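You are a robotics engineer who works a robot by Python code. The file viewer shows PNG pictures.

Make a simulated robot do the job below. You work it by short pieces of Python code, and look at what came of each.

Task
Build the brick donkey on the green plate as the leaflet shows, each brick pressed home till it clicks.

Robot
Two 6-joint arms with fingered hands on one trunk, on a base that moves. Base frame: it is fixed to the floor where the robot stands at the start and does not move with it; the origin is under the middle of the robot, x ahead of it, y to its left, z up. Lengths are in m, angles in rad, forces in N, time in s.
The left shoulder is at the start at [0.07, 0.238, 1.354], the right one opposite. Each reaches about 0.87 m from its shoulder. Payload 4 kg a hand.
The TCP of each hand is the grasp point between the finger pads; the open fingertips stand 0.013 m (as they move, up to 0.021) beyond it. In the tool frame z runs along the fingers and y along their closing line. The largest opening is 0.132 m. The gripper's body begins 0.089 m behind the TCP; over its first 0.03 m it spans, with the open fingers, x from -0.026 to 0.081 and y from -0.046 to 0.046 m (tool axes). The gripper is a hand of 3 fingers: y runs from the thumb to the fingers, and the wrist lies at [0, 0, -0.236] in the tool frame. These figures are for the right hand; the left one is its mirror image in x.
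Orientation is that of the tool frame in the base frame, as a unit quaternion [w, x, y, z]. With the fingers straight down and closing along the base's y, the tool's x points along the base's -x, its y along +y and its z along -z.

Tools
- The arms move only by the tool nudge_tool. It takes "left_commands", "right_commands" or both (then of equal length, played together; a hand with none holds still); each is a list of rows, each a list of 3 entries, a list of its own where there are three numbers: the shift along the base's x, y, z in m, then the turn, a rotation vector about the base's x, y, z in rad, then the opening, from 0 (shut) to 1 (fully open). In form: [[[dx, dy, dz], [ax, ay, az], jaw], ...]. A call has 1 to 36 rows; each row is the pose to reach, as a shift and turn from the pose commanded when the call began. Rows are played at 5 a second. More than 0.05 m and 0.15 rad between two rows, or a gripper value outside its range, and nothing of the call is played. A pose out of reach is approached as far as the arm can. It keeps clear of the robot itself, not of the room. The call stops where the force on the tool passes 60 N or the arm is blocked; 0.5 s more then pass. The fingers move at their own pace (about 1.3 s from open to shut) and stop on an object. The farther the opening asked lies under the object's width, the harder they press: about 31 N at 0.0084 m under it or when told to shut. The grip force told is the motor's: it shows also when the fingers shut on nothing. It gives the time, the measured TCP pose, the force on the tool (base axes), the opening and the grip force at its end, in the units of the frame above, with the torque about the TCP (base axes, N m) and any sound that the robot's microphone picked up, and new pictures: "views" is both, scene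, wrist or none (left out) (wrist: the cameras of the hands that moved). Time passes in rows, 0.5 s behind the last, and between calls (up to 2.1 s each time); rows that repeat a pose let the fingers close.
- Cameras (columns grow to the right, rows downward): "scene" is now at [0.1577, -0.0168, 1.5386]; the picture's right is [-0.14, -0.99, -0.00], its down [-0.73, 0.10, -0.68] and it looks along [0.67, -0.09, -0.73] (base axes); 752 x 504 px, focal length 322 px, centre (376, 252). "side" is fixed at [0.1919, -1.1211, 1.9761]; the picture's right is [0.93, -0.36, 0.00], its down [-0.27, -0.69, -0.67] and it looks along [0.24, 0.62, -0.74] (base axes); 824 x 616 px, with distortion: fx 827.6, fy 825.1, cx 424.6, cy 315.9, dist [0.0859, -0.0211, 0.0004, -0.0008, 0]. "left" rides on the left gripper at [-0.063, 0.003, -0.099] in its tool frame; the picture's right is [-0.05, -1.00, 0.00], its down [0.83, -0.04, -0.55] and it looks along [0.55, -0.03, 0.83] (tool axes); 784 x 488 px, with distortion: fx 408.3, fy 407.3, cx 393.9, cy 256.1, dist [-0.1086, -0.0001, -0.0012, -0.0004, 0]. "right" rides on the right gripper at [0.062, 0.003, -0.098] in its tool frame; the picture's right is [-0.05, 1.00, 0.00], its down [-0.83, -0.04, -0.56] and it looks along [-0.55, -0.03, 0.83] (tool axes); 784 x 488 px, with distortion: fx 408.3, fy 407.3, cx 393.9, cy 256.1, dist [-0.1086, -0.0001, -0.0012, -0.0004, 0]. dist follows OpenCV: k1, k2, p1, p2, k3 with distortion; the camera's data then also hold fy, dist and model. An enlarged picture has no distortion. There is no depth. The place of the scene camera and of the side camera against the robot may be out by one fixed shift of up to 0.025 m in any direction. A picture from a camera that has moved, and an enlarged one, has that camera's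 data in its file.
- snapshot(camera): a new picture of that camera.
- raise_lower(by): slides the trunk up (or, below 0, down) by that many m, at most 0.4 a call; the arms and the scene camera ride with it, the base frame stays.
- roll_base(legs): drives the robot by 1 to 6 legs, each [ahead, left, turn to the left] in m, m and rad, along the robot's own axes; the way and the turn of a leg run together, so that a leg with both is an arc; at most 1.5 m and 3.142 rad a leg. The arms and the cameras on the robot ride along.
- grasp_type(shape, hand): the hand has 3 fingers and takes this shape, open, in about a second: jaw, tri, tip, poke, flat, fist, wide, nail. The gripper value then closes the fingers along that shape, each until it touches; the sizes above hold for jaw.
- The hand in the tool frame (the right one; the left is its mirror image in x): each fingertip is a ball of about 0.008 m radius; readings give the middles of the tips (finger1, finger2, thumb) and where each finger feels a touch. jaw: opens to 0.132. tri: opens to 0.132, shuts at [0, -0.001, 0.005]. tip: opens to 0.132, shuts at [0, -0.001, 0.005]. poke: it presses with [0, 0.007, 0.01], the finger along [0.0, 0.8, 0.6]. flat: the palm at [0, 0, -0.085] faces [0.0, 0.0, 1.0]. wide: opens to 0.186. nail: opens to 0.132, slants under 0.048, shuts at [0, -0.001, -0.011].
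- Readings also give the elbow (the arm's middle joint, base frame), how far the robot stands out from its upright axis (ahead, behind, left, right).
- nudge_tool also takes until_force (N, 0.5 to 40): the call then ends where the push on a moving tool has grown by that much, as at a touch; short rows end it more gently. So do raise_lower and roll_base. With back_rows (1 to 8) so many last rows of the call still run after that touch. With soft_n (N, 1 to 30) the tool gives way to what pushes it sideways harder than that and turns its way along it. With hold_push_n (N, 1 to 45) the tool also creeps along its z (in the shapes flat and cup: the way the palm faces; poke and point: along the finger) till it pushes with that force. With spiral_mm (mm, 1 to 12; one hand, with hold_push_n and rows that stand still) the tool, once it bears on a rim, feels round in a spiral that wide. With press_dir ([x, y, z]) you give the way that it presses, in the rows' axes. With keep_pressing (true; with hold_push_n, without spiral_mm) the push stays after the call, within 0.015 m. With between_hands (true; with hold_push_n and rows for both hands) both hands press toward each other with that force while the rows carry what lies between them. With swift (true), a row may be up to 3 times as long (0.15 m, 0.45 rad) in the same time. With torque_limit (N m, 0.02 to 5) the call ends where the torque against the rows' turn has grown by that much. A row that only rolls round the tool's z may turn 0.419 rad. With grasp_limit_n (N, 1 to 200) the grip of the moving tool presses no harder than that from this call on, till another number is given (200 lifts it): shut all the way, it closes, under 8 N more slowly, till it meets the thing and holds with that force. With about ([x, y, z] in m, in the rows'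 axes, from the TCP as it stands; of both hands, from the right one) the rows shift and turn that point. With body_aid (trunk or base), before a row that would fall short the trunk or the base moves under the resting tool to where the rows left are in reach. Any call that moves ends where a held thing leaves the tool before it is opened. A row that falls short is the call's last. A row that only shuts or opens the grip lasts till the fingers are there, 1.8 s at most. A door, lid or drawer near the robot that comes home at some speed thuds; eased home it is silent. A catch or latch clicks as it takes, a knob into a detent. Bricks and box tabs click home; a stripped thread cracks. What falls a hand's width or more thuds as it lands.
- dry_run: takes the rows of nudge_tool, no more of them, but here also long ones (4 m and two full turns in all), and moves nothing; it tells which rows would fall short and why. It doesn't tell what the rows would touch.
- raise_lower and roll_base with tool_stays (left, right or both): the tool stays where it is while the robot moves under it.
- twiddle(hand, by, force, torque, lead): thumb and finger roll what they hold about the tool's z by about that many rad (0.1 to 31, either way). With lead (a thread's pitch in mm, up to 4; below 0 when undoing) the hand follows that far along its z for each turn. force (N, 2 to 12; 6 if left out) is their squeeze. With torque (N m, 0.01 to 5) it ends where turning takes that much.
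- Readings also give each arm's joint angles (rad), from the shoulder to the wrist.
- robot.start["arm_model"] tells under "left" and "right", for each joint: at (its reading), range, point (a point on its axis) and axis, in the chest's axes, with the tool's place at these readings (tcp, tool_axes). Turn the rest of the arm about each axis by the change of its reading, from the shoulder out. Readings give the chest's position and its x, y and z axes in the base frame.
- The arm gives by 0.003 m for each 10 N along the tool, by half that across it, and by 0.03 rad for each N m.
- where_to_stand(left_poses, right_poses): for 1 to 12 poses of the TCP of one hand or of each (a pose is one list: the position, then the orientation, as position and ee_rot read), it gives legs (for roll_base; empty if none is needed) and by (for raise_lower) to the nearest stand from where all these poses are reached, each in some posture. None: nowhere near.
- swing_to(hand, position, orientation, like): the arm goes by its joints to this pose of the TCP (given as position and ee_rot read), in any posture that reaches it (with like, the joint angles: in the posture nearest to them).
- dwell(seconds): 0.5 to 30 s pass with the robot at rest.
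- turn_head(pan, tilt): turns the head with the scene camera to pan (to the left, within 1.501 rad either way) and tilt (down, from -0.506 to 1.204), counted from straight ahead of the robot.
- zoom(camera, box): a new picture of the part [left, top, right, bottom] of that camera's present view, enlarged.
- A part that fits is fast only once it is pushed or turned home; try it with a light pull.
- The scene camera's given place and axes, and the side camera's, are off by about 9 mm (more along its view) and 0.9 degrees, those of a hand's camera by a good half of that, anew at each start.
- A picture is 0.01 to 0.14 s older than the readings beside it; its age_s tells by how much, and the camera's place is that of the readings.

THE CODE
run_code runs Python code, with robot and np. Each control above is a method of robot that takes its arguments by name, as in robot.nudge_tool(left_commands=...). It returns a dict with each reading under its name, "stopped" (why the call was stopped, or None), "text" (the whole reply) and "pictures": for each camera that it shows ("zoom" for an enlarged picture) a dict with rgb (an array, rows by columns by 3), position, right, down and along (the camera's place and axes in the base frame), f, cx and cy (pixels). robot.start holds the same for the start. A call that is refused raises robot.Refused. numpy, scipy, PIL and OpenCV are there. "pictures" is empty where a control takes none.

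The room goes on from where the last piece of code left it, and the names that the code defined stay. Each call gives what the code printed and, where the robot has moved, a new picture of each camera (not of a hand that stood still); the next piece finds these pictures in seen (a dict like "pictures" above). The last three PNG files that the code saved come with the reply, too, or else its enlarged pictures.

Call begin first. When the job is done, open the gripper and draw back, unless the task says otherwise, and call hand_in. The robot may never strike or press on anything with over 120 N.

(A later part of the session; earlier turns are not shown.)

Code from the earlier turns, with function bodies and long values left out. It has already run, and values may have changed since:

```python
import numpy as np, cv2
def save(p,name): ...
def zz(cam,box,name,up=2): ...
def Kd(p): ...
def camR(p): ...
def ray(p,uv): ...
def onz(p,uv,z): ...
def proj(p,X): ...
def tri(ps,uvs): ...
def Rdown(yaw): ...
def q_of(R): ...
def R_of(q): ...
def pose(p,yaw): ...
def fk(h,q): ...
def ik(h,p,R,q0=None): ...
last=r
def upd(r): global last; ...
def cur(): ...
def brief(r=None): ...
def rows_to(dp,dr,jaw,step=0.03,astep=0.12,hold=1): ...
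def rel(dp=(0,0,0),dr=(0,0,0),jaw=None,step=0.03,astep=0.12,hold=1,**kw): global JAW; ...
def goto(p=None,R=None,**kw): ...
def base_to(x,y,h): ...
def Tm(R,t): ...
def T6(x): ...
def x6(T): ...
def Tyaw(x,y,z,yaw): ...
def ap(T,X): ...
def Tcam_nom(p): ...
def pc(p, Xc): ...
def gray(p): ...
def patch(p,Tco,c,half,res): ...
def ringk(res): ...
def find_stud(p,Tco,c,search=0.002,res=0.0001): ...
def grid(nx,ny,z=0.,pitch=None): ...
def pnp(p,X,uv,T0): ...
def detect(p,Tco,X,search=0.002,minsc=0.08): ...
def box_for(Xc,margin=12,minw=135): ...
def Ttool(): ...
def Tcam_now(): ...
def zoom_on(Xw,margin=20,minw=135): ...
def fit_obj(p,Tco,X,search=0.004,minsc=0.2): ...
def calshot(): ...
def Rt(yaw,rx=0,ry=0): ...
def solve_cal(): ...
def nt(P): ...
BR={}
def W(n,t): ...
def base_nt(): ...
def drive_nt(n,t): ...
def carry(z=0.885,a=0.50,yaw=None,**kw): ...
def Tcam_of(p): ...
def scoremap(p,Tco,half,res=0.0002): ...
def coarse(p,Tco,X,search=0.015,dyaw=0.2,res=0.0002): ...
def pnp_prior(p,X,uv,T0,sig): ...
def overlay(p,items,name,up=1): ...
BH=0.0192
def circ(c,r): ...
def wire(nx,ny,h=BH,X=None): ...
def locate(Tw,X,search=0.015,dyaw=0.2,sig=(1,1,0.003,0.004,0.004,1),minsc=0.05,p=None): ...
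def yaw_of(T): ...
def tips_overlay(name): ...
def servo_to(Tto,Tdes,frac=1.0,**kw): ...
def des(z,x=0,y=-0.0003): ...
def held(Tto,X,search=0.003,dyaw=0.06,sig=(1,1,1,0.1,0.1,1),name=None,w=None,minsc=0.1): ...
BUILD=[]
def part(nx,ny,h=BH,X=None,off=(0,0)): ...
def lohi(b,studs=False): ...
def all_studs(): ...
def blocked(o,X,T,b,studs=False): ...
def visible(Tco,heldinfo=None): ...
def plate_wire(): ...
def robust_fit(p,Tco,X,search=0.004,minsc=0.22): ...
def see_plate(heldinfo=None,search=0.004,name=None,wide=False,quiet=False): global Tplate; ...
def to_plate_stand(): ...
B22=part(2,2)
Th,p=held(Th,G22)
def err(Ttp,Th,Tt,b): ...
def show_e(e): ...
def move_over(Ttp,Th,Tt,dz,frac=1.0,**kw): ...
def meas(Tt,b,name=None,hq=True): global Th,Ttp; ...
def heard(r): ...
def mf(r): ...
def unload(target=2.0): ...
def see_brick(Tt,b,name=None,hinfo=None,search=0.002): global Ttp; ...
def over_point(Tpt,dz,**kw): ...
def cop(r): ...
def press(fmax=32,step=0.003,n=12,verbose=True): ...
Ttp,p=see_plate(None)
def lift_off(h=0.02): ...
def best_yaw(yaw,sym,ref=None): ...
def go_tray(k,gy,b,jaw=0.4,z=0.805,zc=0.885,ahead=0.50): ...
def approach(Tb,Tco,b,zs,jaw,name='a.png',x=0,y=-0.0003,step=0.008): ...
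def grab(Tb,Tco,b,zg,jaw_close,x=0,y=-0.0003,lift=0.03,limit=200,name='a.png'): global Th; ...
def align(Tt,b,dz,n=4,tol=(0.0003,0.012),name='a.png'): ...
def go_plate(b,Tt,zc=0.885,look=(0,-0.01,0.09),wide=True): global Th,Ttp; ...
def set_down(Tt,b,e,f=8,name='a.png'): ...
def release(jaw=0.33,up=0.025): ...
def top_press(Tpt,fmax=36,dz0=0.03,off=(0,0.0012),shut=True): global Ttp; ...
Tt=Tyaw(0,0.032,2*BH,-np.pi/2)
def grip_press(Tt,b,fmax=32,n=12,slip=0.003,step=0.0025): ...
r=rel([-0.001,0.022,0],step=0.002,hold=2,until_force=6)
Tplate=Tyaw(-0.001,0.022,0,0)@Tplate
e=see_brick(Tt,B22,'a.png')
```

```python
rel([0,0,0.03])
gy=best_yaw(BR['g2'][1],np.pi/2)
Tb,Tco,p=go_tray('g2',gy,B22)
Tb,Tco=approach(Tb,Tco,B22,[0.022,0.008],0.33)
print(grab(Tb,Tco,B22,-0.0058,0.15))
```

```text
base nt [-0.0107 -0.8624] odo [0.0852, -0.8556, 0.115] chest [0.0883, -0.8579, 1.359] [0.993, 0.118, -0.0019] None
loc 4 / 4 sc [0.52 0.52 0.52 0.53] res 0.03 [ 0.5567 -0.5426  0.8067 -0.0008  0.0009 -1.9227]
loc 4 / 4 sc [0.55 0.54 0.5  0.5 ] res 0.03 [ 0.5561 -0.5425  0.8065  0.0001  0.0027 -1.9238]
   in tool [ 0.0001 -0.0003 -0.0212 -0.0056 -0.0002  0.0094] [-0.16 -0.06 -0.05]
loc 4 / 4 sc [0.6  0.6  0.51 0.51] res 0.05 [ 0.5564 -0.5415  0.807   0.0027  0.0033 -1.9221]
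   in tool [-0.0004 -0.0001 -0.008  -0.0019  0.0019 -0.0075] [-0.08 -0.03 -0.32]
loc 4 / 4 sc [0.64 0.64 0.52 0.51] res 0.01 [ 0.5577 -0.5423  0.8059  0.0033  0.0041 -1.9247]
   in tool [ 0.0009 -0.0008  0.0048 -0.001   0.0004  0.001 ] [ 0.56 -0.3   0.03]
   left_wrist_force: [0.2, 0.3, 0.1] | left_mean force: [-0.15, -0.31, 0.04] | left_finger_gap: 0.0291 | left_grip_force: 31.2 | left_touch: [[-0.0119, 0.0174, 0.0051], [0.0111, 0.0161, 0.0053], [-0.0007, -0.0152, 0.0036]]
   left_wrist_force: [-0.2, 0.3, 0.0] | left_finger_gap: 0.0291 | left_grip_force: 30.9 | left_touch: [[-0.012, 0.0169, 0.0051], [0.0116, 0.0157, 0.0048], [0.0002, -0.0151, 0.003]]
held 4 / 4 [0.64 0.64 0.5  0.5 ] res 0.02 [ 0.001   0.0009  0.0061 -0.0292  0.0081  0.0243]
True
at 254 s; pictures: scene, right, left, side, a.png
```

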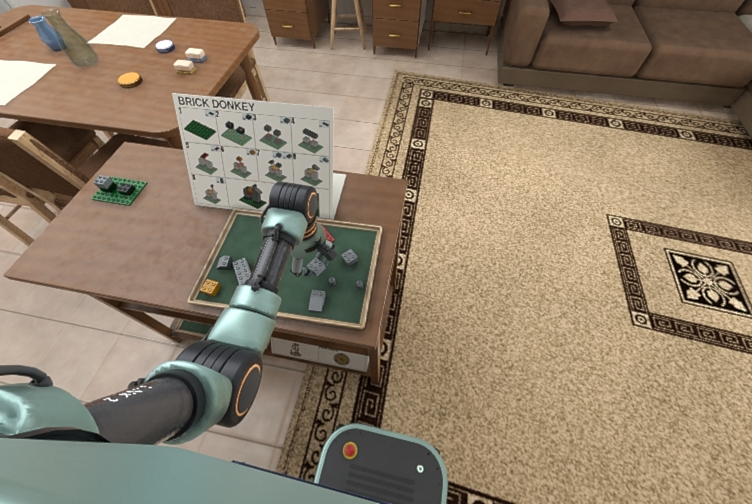

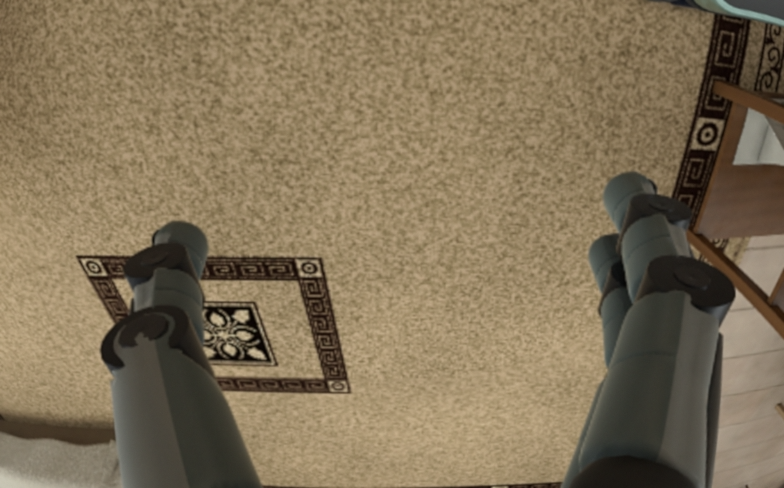

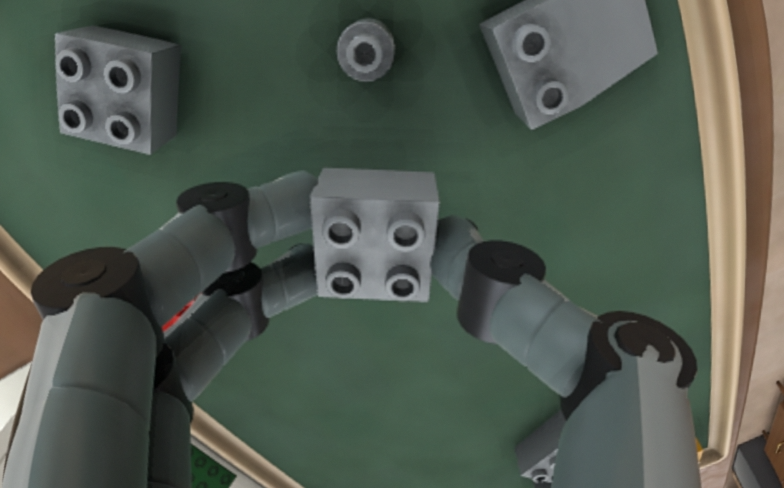

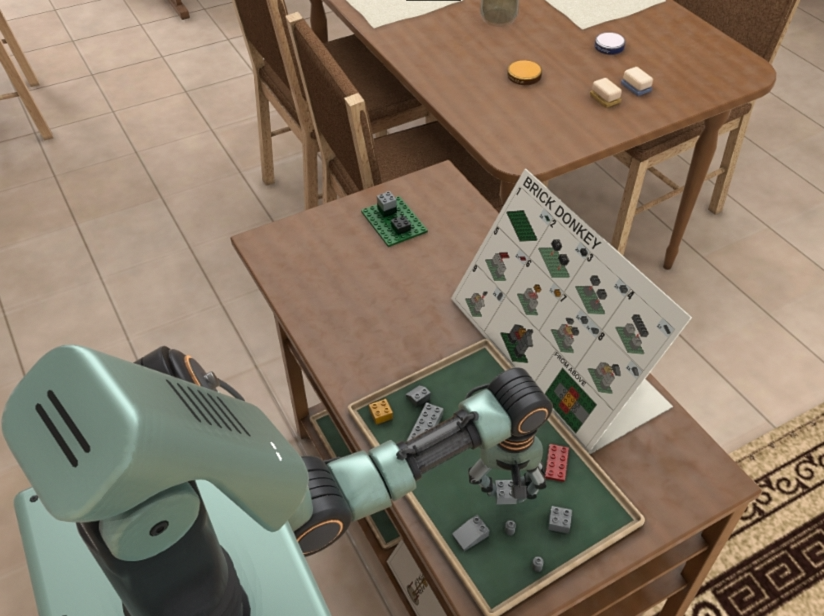

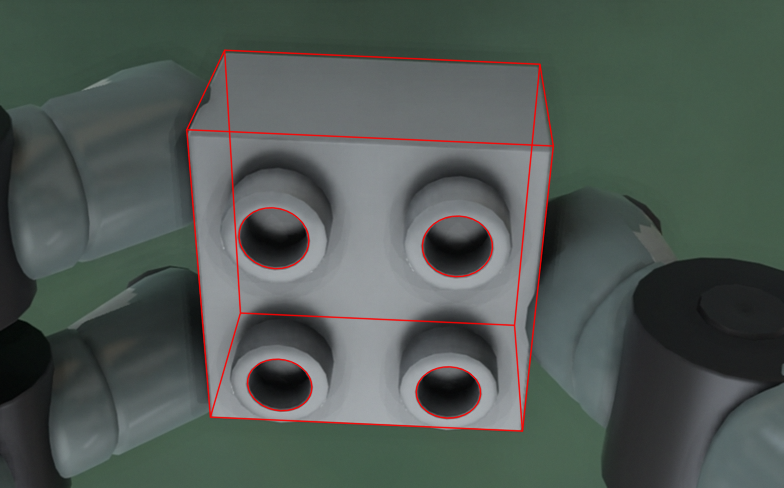

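```python
Tt=Tyaw(0,-0.032,2*BH,-np.pi/2)
go_plate(B22,Tt,look=(0,-0.015,0.10))
move_over(Ttp,Th,Tt,0.025,step=0.015,hold=2)
e=align(Tt,B22,0.007,tol=(0.0004,0.012));brief()
if np.abs(e[:2]).max()<0.001:
    e=set_down(Tt,B22,e,f=4)
    if np.abs(e[:2]).max()<0.0006 and e[2]<0.0038: print(grip_press(Tt,B22,fmax=25))
```

```text
base nt [ 0.0644 -0.1796] odo [0.0831, -0.1731, 0.125] chest [0.0846, -0.171, 1.3539] [0.9922, 0.1248, -0.0018] None
held 4 / 4 [0.56 0.58 0.47 0.45] res 0.02 [ 0.001   0.0009  0.0061 -0.0283  0.006   0.0232]
plate 21 / 27 res 0.07 [ 0.6267  0.1632  0.7876 -0.0048  0.0011  0.1414]
held 4 / 4 [0.6  0.62 0.46 0.45] res 0.04 [ 0.0009  0.0007  0.0062 -0.0239 -0.0005  0.0216]
  err mm [-0.28  0.67 23.72] mrad [ -0.6 -13.7   1.6]
held 4 / 4 [0.64 0.65 0.47 0.46] res 0.01 [ 0.0009  0.0007  0.0061 -0.0242  0.0011  0.0215]
  err mm [-0.61  0.09  8.03] mrad [ 6.4 -1.3  1.7]
held 4 / 4 [0.64 0.66 0.47 0.46] res 0.01 [ 0.0009  0.0007  0.0061 -0.024   0.0013  0.0213]
  err mm [-0.85  0.04  7.44] mrad [-2.6  4.9  1.6]
held 4 / 4 [0.64 0.65 0.47 0.46] res 0.01 [ 0.0009  0.0007  0.0061 -0.0243  0.001   0.0214]
  err mm [-0.31 -0.24  6.98] mrad [-2.  -1.5  1.8]
pos [0.6288 0.133  0.8269] rpy [ 0.0211 -0.0027 -1.4492] F [-0.2, -0.1, 0.7] T [-0.02, 0.0, 0.01] gap 0.0292 grip 31.3 stopped None
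  F [ 0.04 -0.55  1.63] [-24.9  -7.9]
held 4 / 4 [0.65 0.64 0.47 0.46] res 0.04 [ 0.0009  0.0006  0.0062 -0.0245 -0.0004  0.0206]
  err mm [-0.37 -0.04  3.4 ] mrad [-2.5 -3.1  0.5]
  F [-0.25  0.98  3.09] [7.5 8.8] False
held 4 / 4 [0.66 0.65 0.47 0.46] res 0.03 [ 0.0008  0.0006  0.0063 -0.0243  0.0022  0.0201]
  err mm [-0.37 -0.03  3.25] mrad [-1.1 -0.7  0.2]
  F [-1.52  0.42  7.56] [-1.4  3.2] False
held 4 / 4 [0.66 0.65 0.47 0.46] res 0.03 [ 0.0008  0.0006  0.0066 -0.026  -0.0021  0.0199]
  err mm [-0.33  0.    2.94] mrad [-1.6 -5.  -0.4]
  F [-2.52 -0.16 10.37] [ 1.2 -2.7] gap 0.0296 
held 4 / 4 [0.66 0.66 0.47 0.46] res 0.03 [ 0.0007  0.0004  0.0068 -0.0255 -0.0108  0.0203]
  err mm [-0.3  -0.03  1.92] mrad [ -0.6 -13.7  -0.2]
  F [-1.33  0.37 11.94] [-3.6 -0.4] gap 0.0296 CLICK
held 4 / 4 [0.65 0.65 0.47 0.46] res 0.04 [ 0.0008  0.0006  0.0068 -0.0264 -0.0019  0.0199]
  err mm [-0.32 -0.   -0.  ] mrad [ 0.5 -4.3 -0.4]
(True, array([-0.0003, -0.    , -0.    ,  0.0005, -0.0043, -0.0004]))
at 271 s; pictures: scene, right, left, side, b.png, a.png
```

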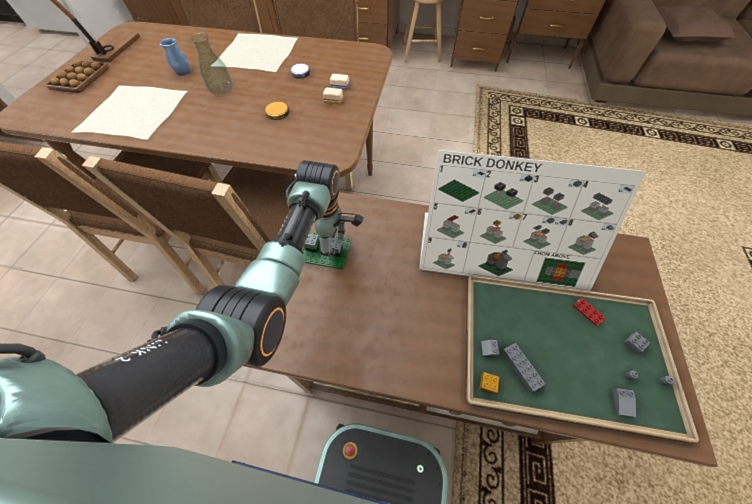

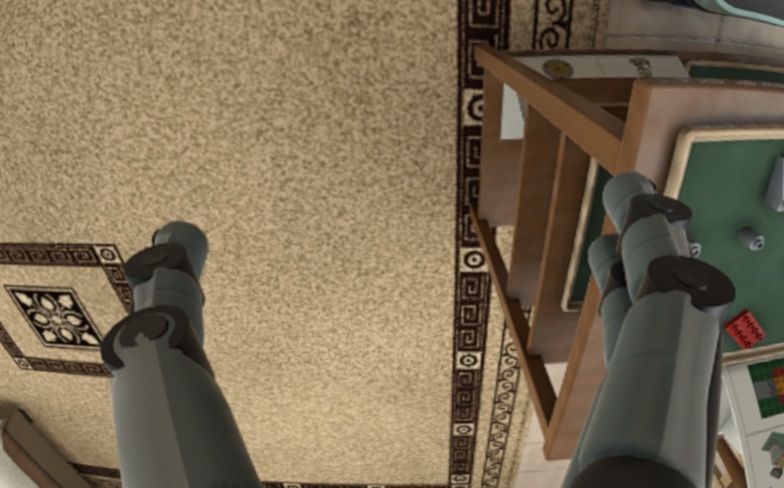

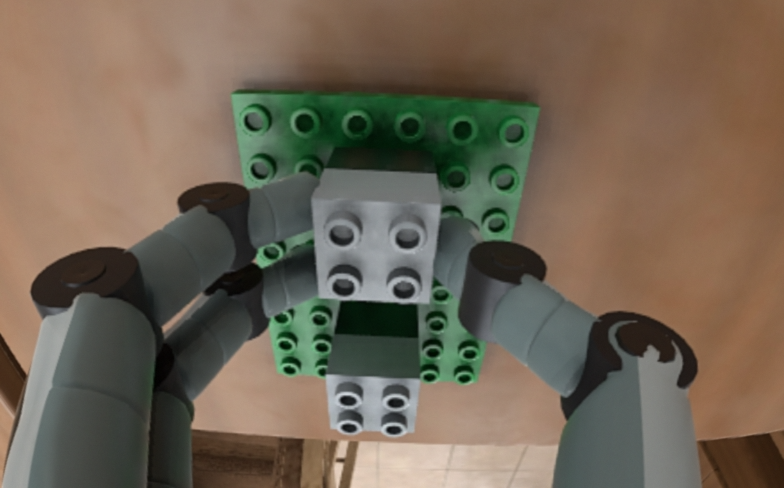

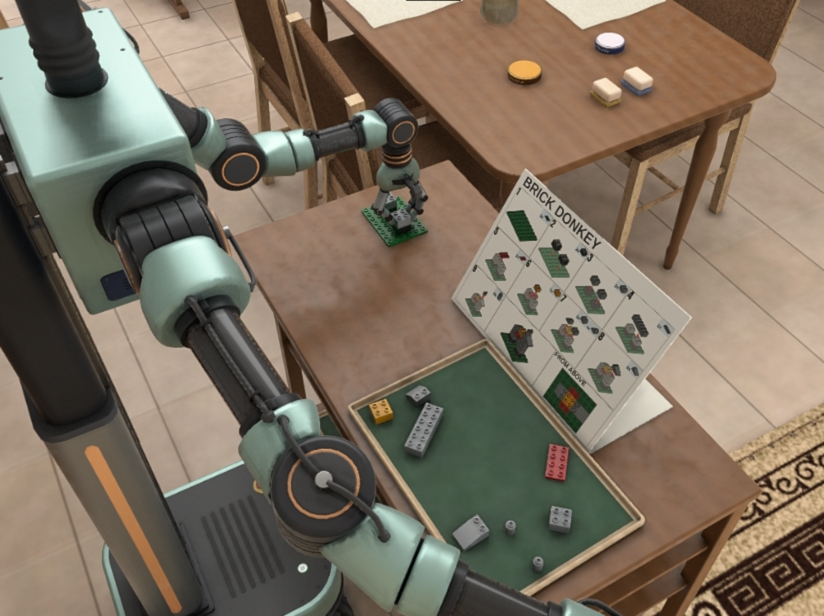

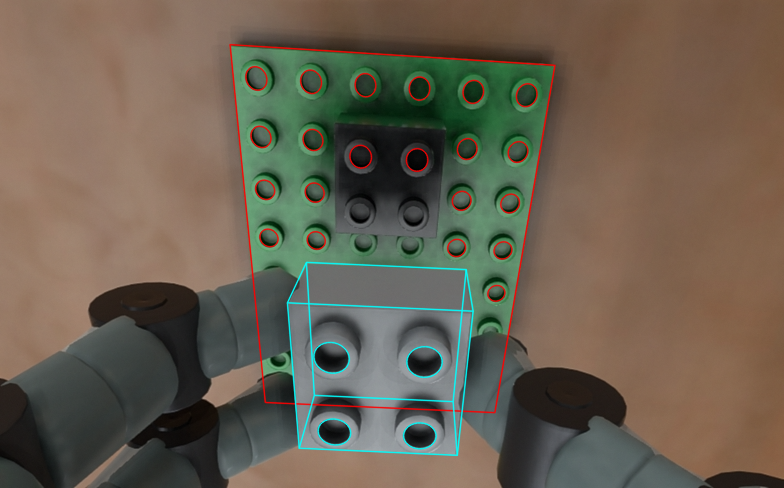

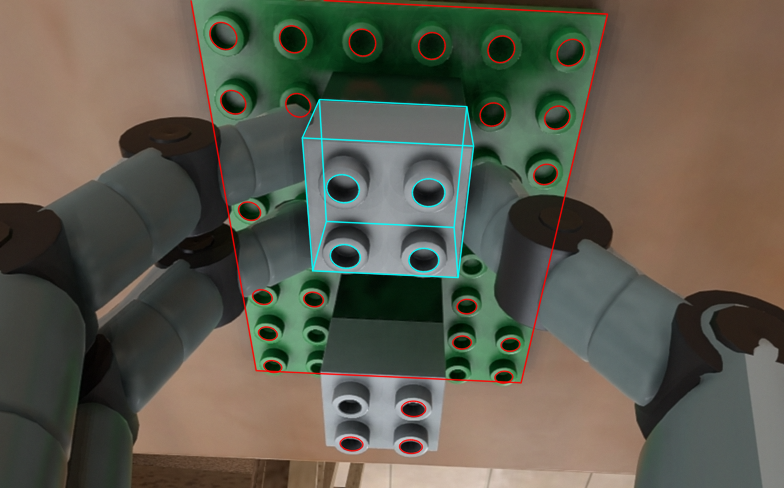

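```python
release();e=see_brick(Tt,B22)
BUILD.append(dict(B22,T=Tt,name='g_front'))
B62=part(6,2)
rel([0,0,0.03])
gy=best_yaw(BR['long'][1],np.pi)
Tb,Tco,p=go_tray('long',gy,B62)
Tb,Tco=approach(Tb,Tco,B62,[0.022],0.33)
```

```text
unloaded [ 0.36 -0.13 -0.55]
   left_wrist_force: [-0.8, -0.1, 0.1] | left_mean force: [0.08, 0.26, 0.19] | left_finger_gap: 0.0444 | left_grip_force: 0.1
plate 23 / 33 res 0.08 [ 0.6241  0.1627  0.7889 -0.0001  0.0014  0.1414]
held 4 / 4 [0.53 0.53 0.46 0.44] res 0.03 [ 0.0009 -0.0005 -0.0196 -0.0232 -0.0044  0.0186]
  err mm [-0.1  -0.04  0.4 ] mrad [-0.3 -8.8 -0.3]
base nt [-0.0745 -0.6755] odo [0.0157, -0.6857, 0.129] chest [0.0035, -0.6796, 1.3567] [0.9916, 0.1292, 0.0081] None
loc 12 / 12 sc [0.5  0.5  0.5  0.49 0.5  0.49 0.47 0.49 0.49 0.5  0.52 0.52] res 0.07 [ 0.4869 -0.3691  0.8067  0.0012  0.0011 -2.3362]
loc 12 / 12 sc [0.61 0.57 0.56 0.54 0.53 0.52 0.47 0.48 0.51 0.51 0.51 0.54] res 0.09 [ 0.4874 -0.3692  0.8053 -0.0009  0.0024 -2.3364]
   in tool [ 0.0017 -0.0036 -0.0197 -0.0041  0.0025  0.0042] [0.21 0.   0.11]
at 286 s; pictures: scene, right, left, side, a.png
```

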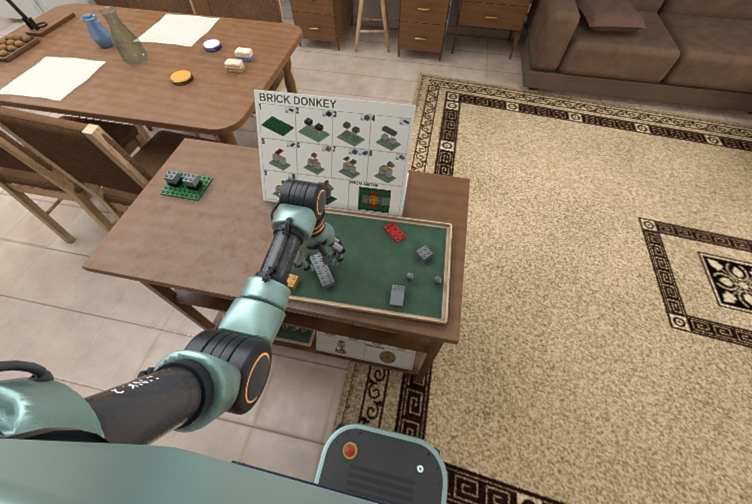

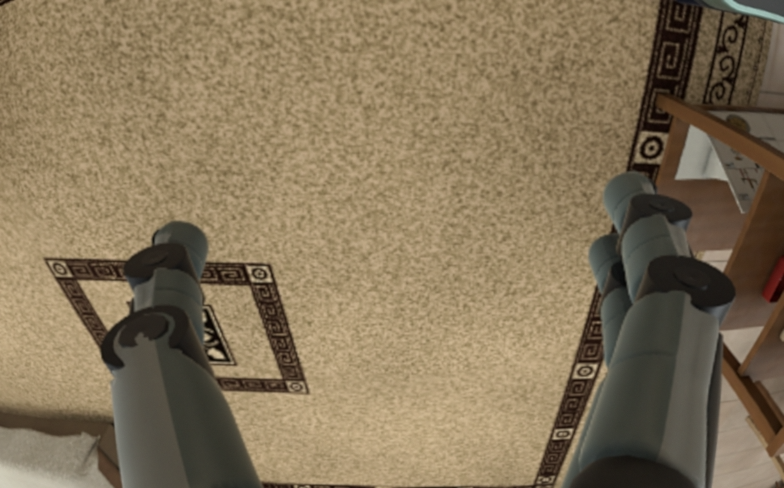

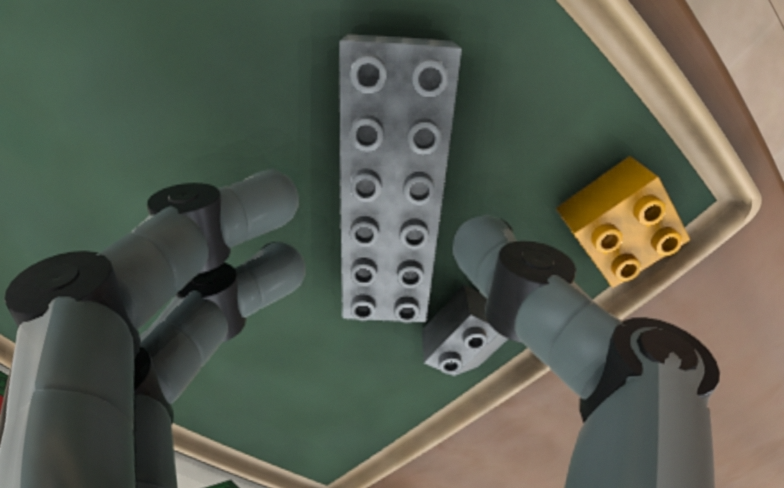

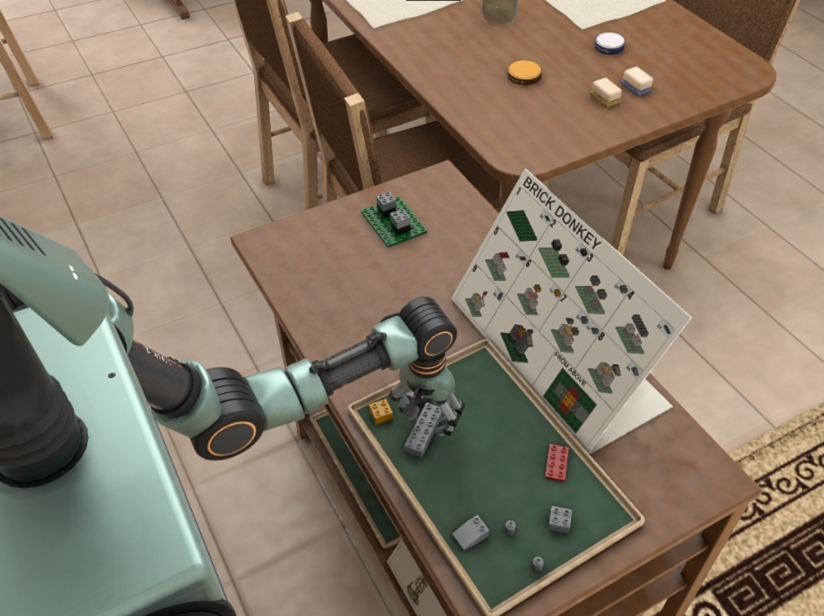

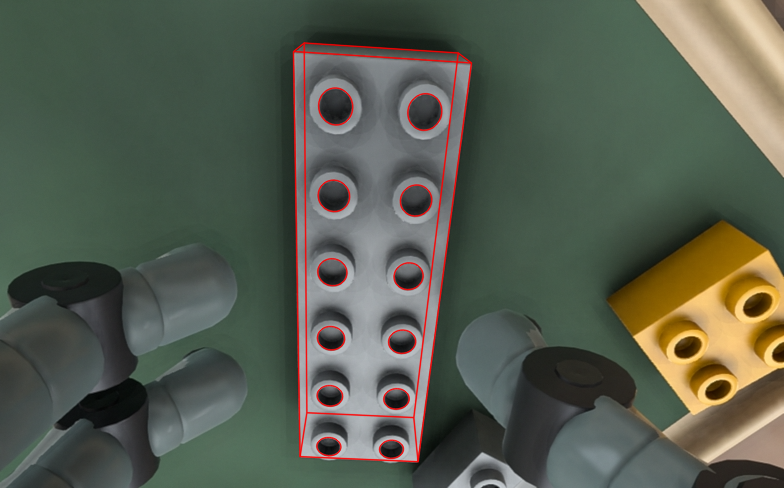

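```python
Tb,Tco=approach(Tb,Tco,B62,[0.008],0.33)
print(grab(Tb,Tco,B62,-0.0060,0.15))
```

```text
loc 12 / 12 sc [0.63 0.58 0.6  0.6  0.55 0.55 0.5  0.5  0.51 0.53 0.53 0.55] res 0.07 [ 0.4879 -0.3697  0.8068  0.0008  0.0024 -2.3345]
   in tool [-0.      0.0002 -0.0079  0.0007 -0.0032 -0.0042] [ 0.01  0.12 -0.14]
loc 12 / 12 sc [0.63 0.6  0.64 0.63 0.58 0.56 0.5  0.51 0.52 0.54 0.53 0.55] res 0.09 [ 0.4879 -0.3684  0.8058  0.0007  0.0029 -2.3369]
   in tool [-0.0005 -0.0011  0.0069  0.0028  0.0033  0.0021] [-0.05  0.12  0.03]
   left_wrist_force: [-0.1, -0.3, 0.0] | left_mean force: [0.0, -0.11, 0.09] | left_finger_gap: 0.0304 | left_grip_force: 31.1 | left_touch: [[-0.0118, 0.0166, 0.0041], [0.0109, 0.0169, 0.0049], [-0.0004, -0.0139, 0.0033]]
   left_wrist_force: [-0.9, -0.5, 0.4] | left_finger_gap: 0.0304 | left_grip_force: 31.0 | left_touch: [[-0.0119, 0.0168, 0.0044], [0.0108, 0.0177, 0.0062], [0.0, -0.0155, 0.0036]]
held 12 / 12 [0.62 0.61 0.65 0.63 0.59 0.59 0.5  0.5  0.55 0.52 0.55 0.56] res 0.11 [-0.0004  0.0018  0.0076 -0.0365 -0.0005  0.0101]
True
at 291 s; pictures: scene, left, side, a.png
```

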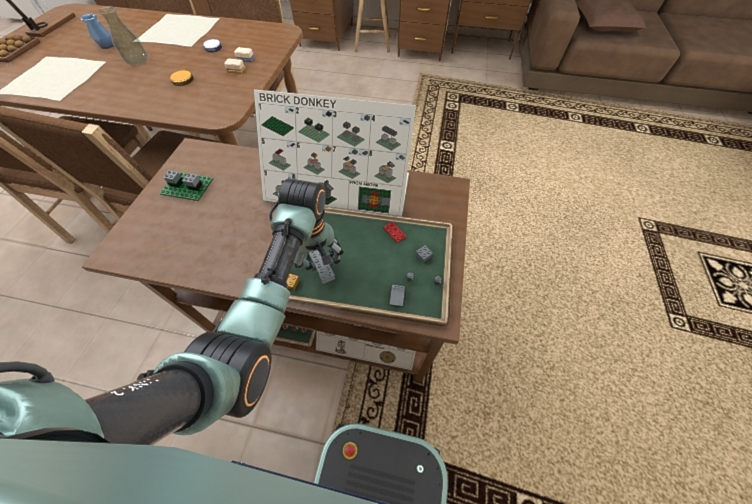

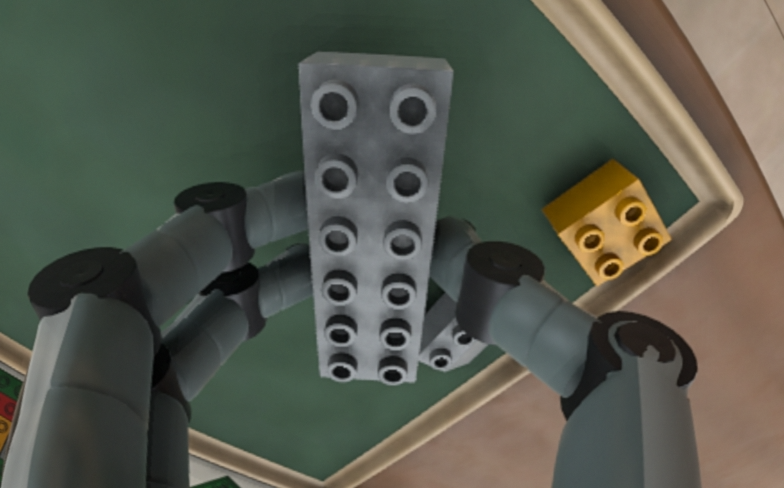

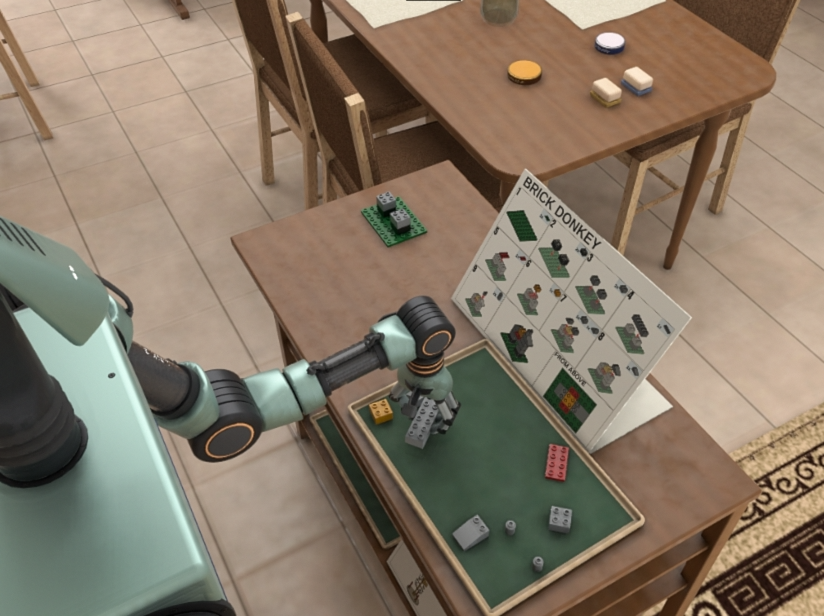

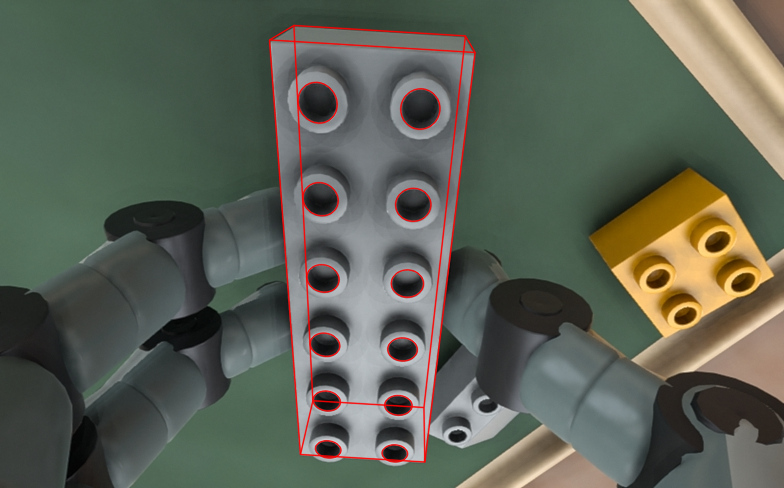

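```python
Tt=Tyaw(0,0,3*BH,-np.pi/2)
go_plate(B62,Tt,zc=0.89,look=(0,-0.005,0.115))
move_over(Ttp,Th,Tt,0.022,step=0.015,hold=2)
e=meas(Tt,B62,'a.png')
```

```text
base nt [ 0.0819 -0.1704] odo [0.101, -0.1576, 0.133] chest [0.1009, -0.1599, 1.3545] [0.991, 0.1342, -0.002] None
held 12 / 12 [0.54 0.58 0.57 0.59 0.55 0.57 0.48 0.46 0.51 0.5  0.52 0.52] res 0.05 [-0.0004  0.0015  0.0075 -0.0289  0.0029  0.0097]
plate 7 / 7 res 0.17 [0.6253 0.1625 0.7901 0.0015 0.0023 0.1432]
held 12 / 12 [0.52 0.57 0.58 0.59 0.55 0.57 0.47 0.45 0.5  0.5  0.51 0.51] res 0.07 [-0.0004  0.0015  0.0075 -0.0289  0.0033  0.0095]
  err mm [-0.04  0.69 21.81] mrad [-5.1  2.   5.7]
at 300 s; pictures: scene, right, left, side, b.png, a.png
```

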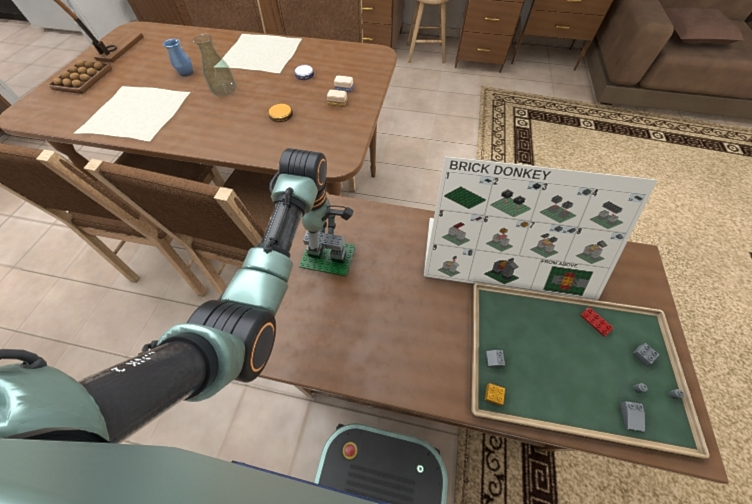

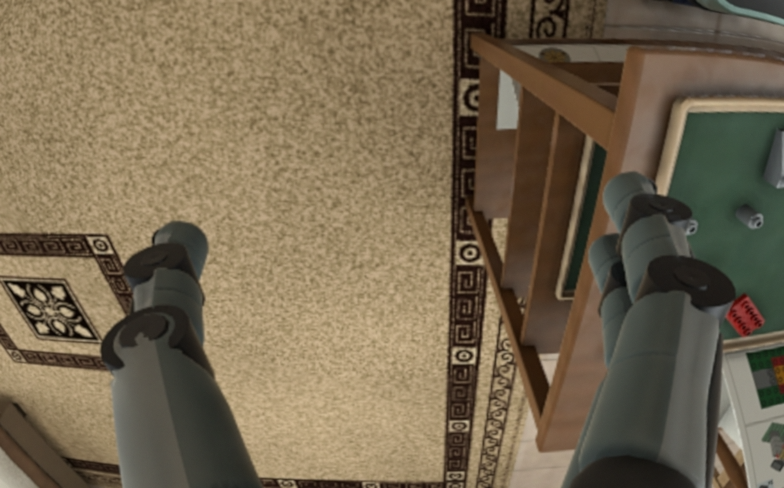

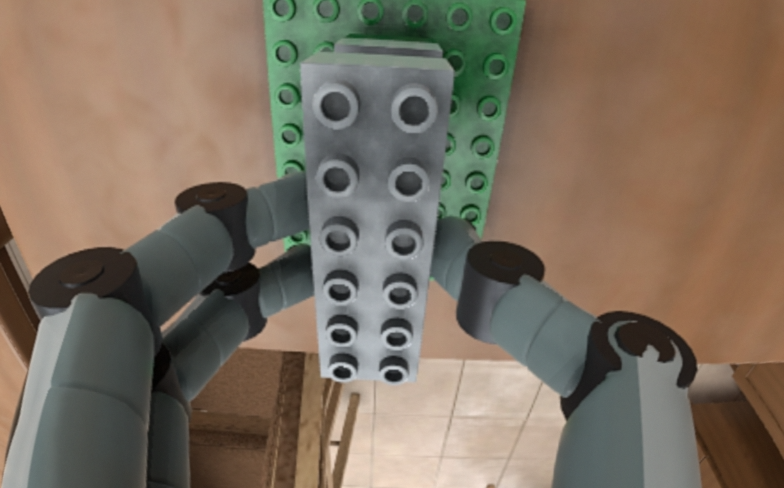

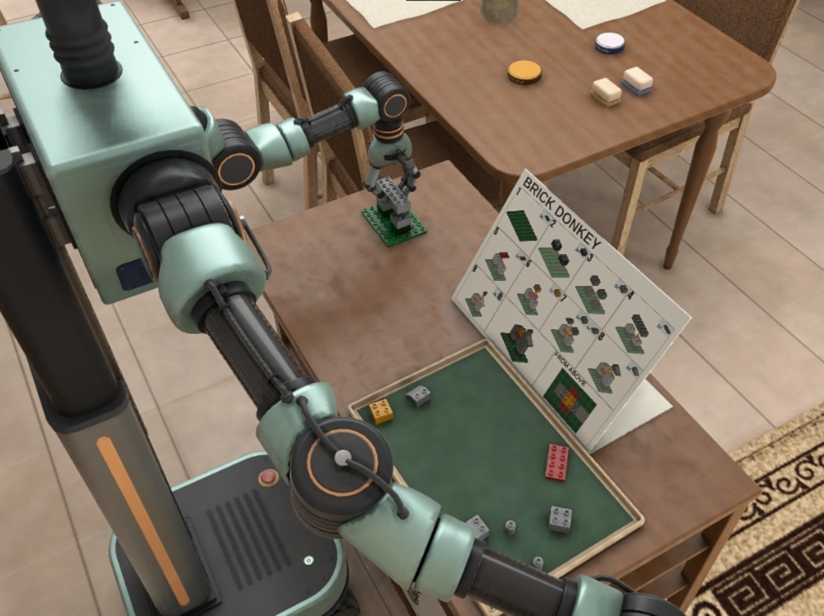

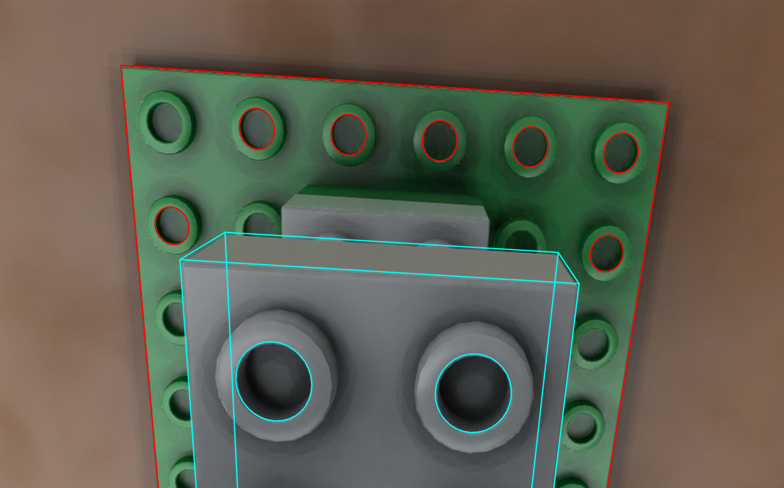

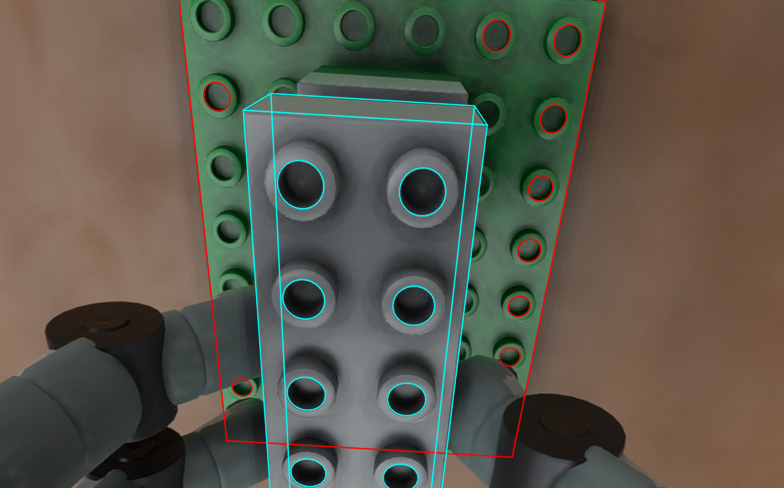

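```python
e=align(Tt,B62,0.007,n=5,tol=(0.0004,0.006));brief()
if np.abs(e[:2]).max()<0.001 and abs(e[5])<0.01: e=set_down(Tt,B62,e,f=6)
```

```text
held 12 / 12 [0.53 0.56 0.58 0.59 0.55 0.57 0.48 0.46 0.51 0.49 0.52 0.51] res 0.07 [-0.0004  0.0015  0.0075 -0.0294  0.0035  0.0096]
  err mm [-0.07  0.86 21.79] mrad [-7.8  1.3  5.6]
held 12 / 12 [0.52 0.57 0.58 0.59 0.55 0.57 0.47 0.45 0.5  0.49 0.51 0.51] res 0.07 [-0.0004  0.0015  0.0075 -0.0291  0.0035  0.0095]
  err mm [-0.67 -0.1   7.64] mrad [ 4.4 -1.9 -3.1]
held 12 / 12 [0.53 0.57 0.58 0.59 0.55 0.56 0.47 0.46 0.51 0.5  0.52 0.51] res 0.07 [-0.0004  0.0015  0.0075 -0.0291  0.0036  0.0096]
  err mm [ 0.37 -0.13  6.88] mrad [ 4.  -2.5 -2.9]
pos [0.6235 0.1612 0.8459] rpy [ 0.0322 -0.0063 -1.4421] F [0.8, -0.4, 0.6] T [0.03, -0.03, 0.0] gap 0.0303 grip 31.0 stopped None
  F [-0.24 -0.52  0.68] [ 3.1 -3.2]
held 12 / 12 [0.53 0.57 0.58 0.59 0.54 0.56 0.47 0.45 0.51 0.49 0.51 0.51] res 0.07 [-0.0003  0.0014  0.0076 -0.0304  0.0055  0.0099]
  err mm [-0.2   0.05  4.02] mrad [ 2.6 -0.4  0.1]
  F [-1.44  0.35  5.57] [-0.2 -4.4] False
held 12 / 12 [0.53 0.57 0.57 0.59 0.54 0.56 0.47 0.45 0.51 0.5  0.51 0.51] res 0.07 [-0.0003  0.0014  0.0079 -0.0323  0.0066  0.0099]
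  err mm [-0.21  0.05  3.73] mrad [ 2.6  1.1 -0.1]
  F [-0.55  0.46  7.19] [-1.8  0.6] False
held 12 / 12 [0.54 0.58 0.58 0.59 0.55 0.56 0.46 0.45 0.52 0.5  0.52 0.51] res 0.07 [-0.0004  0.0014  0.008  -0.032   0.0062  0.0102]
  err mm [-0.22  0.09  3.65] mrad [4.7 0.3 0.5]
at 305 s; pictures: scene, left, side, a.png
```

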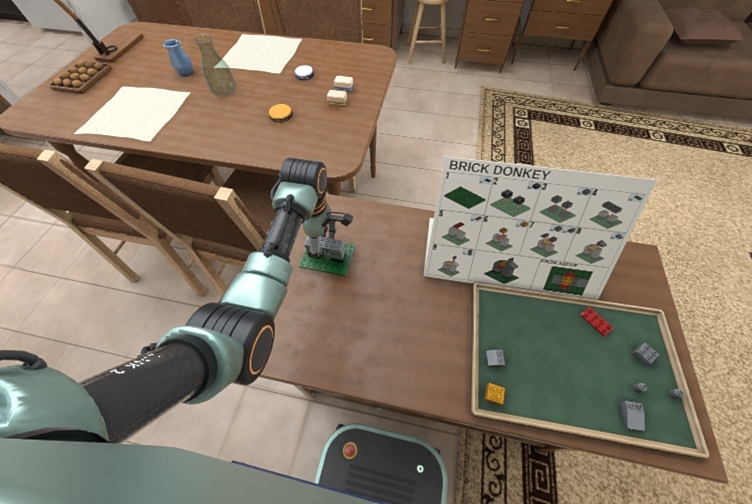

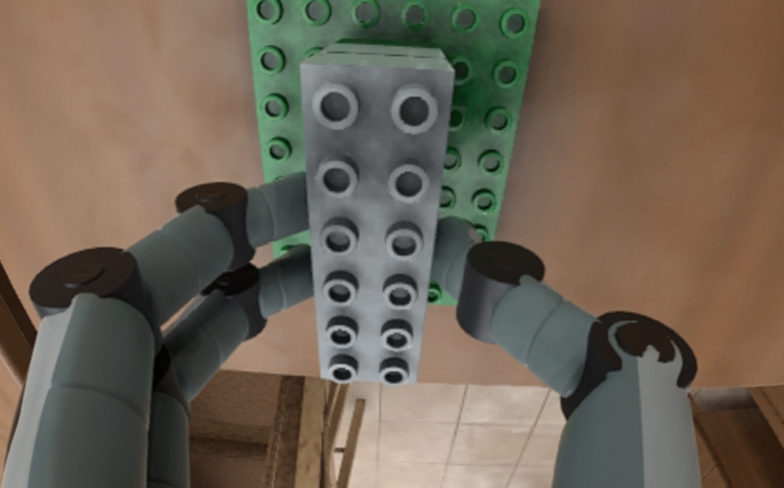

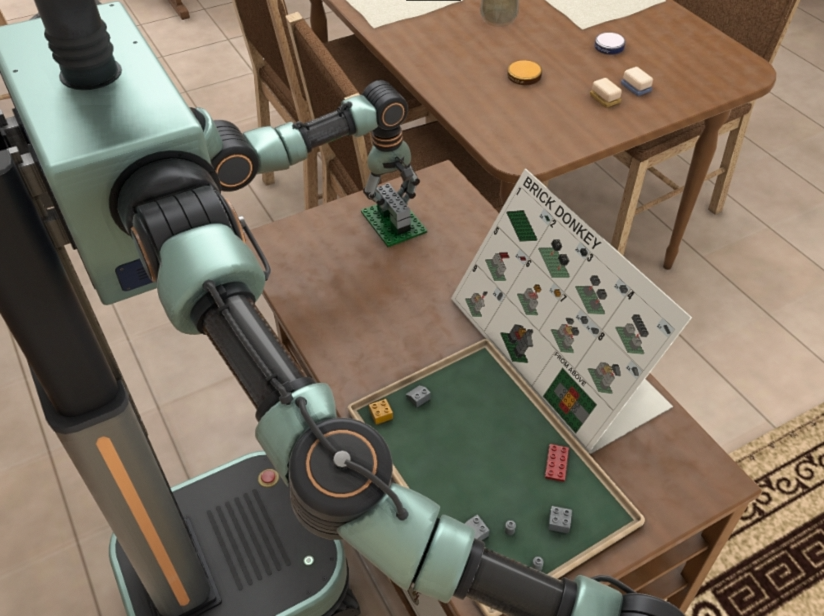

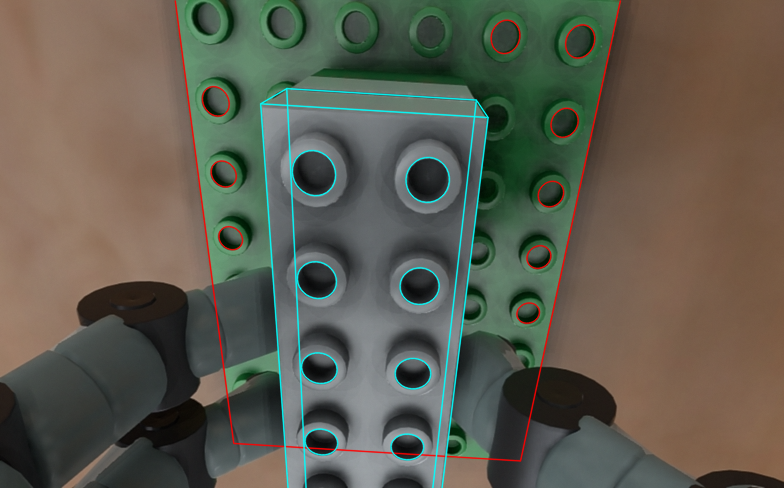

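```python
print(grip_press(Tt,B62,fmax=34,n=12))
print([l for l in last['text'].split('\n') if 'heard' in l])
```

```text
F [-3.1   0.49 13.69] [-2.2 -0.5] gap 0.0306 
held 12 / 12 [0.53 0.57 0.59 0.59 0.54 0.57 0.46 0.45 0.52 0.5  0.52 0.51] res 0.07 [-0.0004  0.0013  0.0084 -0.0321  0.0063  0.0097]
  err mm [-0.19  0.06  3.46] mrad [ 6.1  1.3 -0. ]
  F [-2.89  0.6  17.15] [ 0.4 -0.5] gap 0.0306 
held 12 / 12 [0.53 0.58 0.58 0.59 0.55 0.57 0.47 0.45 0.51 0.5  0.51 0.51] res 0.07 [-0.0004  0.0013  0.0086 -0.0312  0.0061  0.0096]
  err mm [-0.12  0.06  3.32] mrad [10.3  2.4 -0.2]
  F [-2.99 -0.15 19.94] [-0.1  1.1] gap 0.0306 
held 12 / 12 [0.53 0.57 0.58 0.59 0.55 0.56 0.47 0.45 0.52 0.5  0.52 0.51] res 0.07 [-0.0003  0.0014  0.0088 -0.0332  0.0071  0.0098]
  err mm [-0.14  0.15  3.11] mrad [ 9.5  1.6 -0.3]
  F [-3.06 -0.44 19.7 ] [0.5 2.8] gap 0.0306 
held 12 / 12 [0.55 0.58 0.58 0.59 0.54 0.55 0.46 0.43 0.52 0.52 0.52 0.48] res 0.09 [ 0.0001  0.0014  0.0089 -0.0295  0.0314  0.0089]
  err mm [-0.08  0.15  1.83] mrad [14.7 27.7 -0.9]
  F [-1.44  0.01 21.23] [1.4 1.4] gap 0.0307 
held 12 / 12 [0.54 0.57 0.58 0.59 0.54 0.56 0.46 0.44 0.52 0.49 0.53 0.51] res 0.07 [-0.0003  0.0015  0.009  -0.0346  0.0062  0.0097]
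  err mm [-0.06  0.11  0.44] mrad [11.6  0.5 -0.4]
  F [-2.57 -0.26 24.9 ] [0.1 0.5] gap 0.0307 CLICK
held 12 / 12 [0.53 0.57 0.57 0.59 0.55 0.56 0.46 0.45 0.53 0.51 0.52 0.5 ] res 0.07 [-0.0003  0.0019  0.0093 -0.0471  0.0059  0.0098]
  err mm [-0.05  0.11  0.27] mrad [-0.2  1.2 -0.4]
(True, array([-0.0001,  0.0001,  0.0003, -0.0002,  0.0012, -0.0004]))
['heard: click']
at 312 s; pictures: scene, left, side, a.png
```

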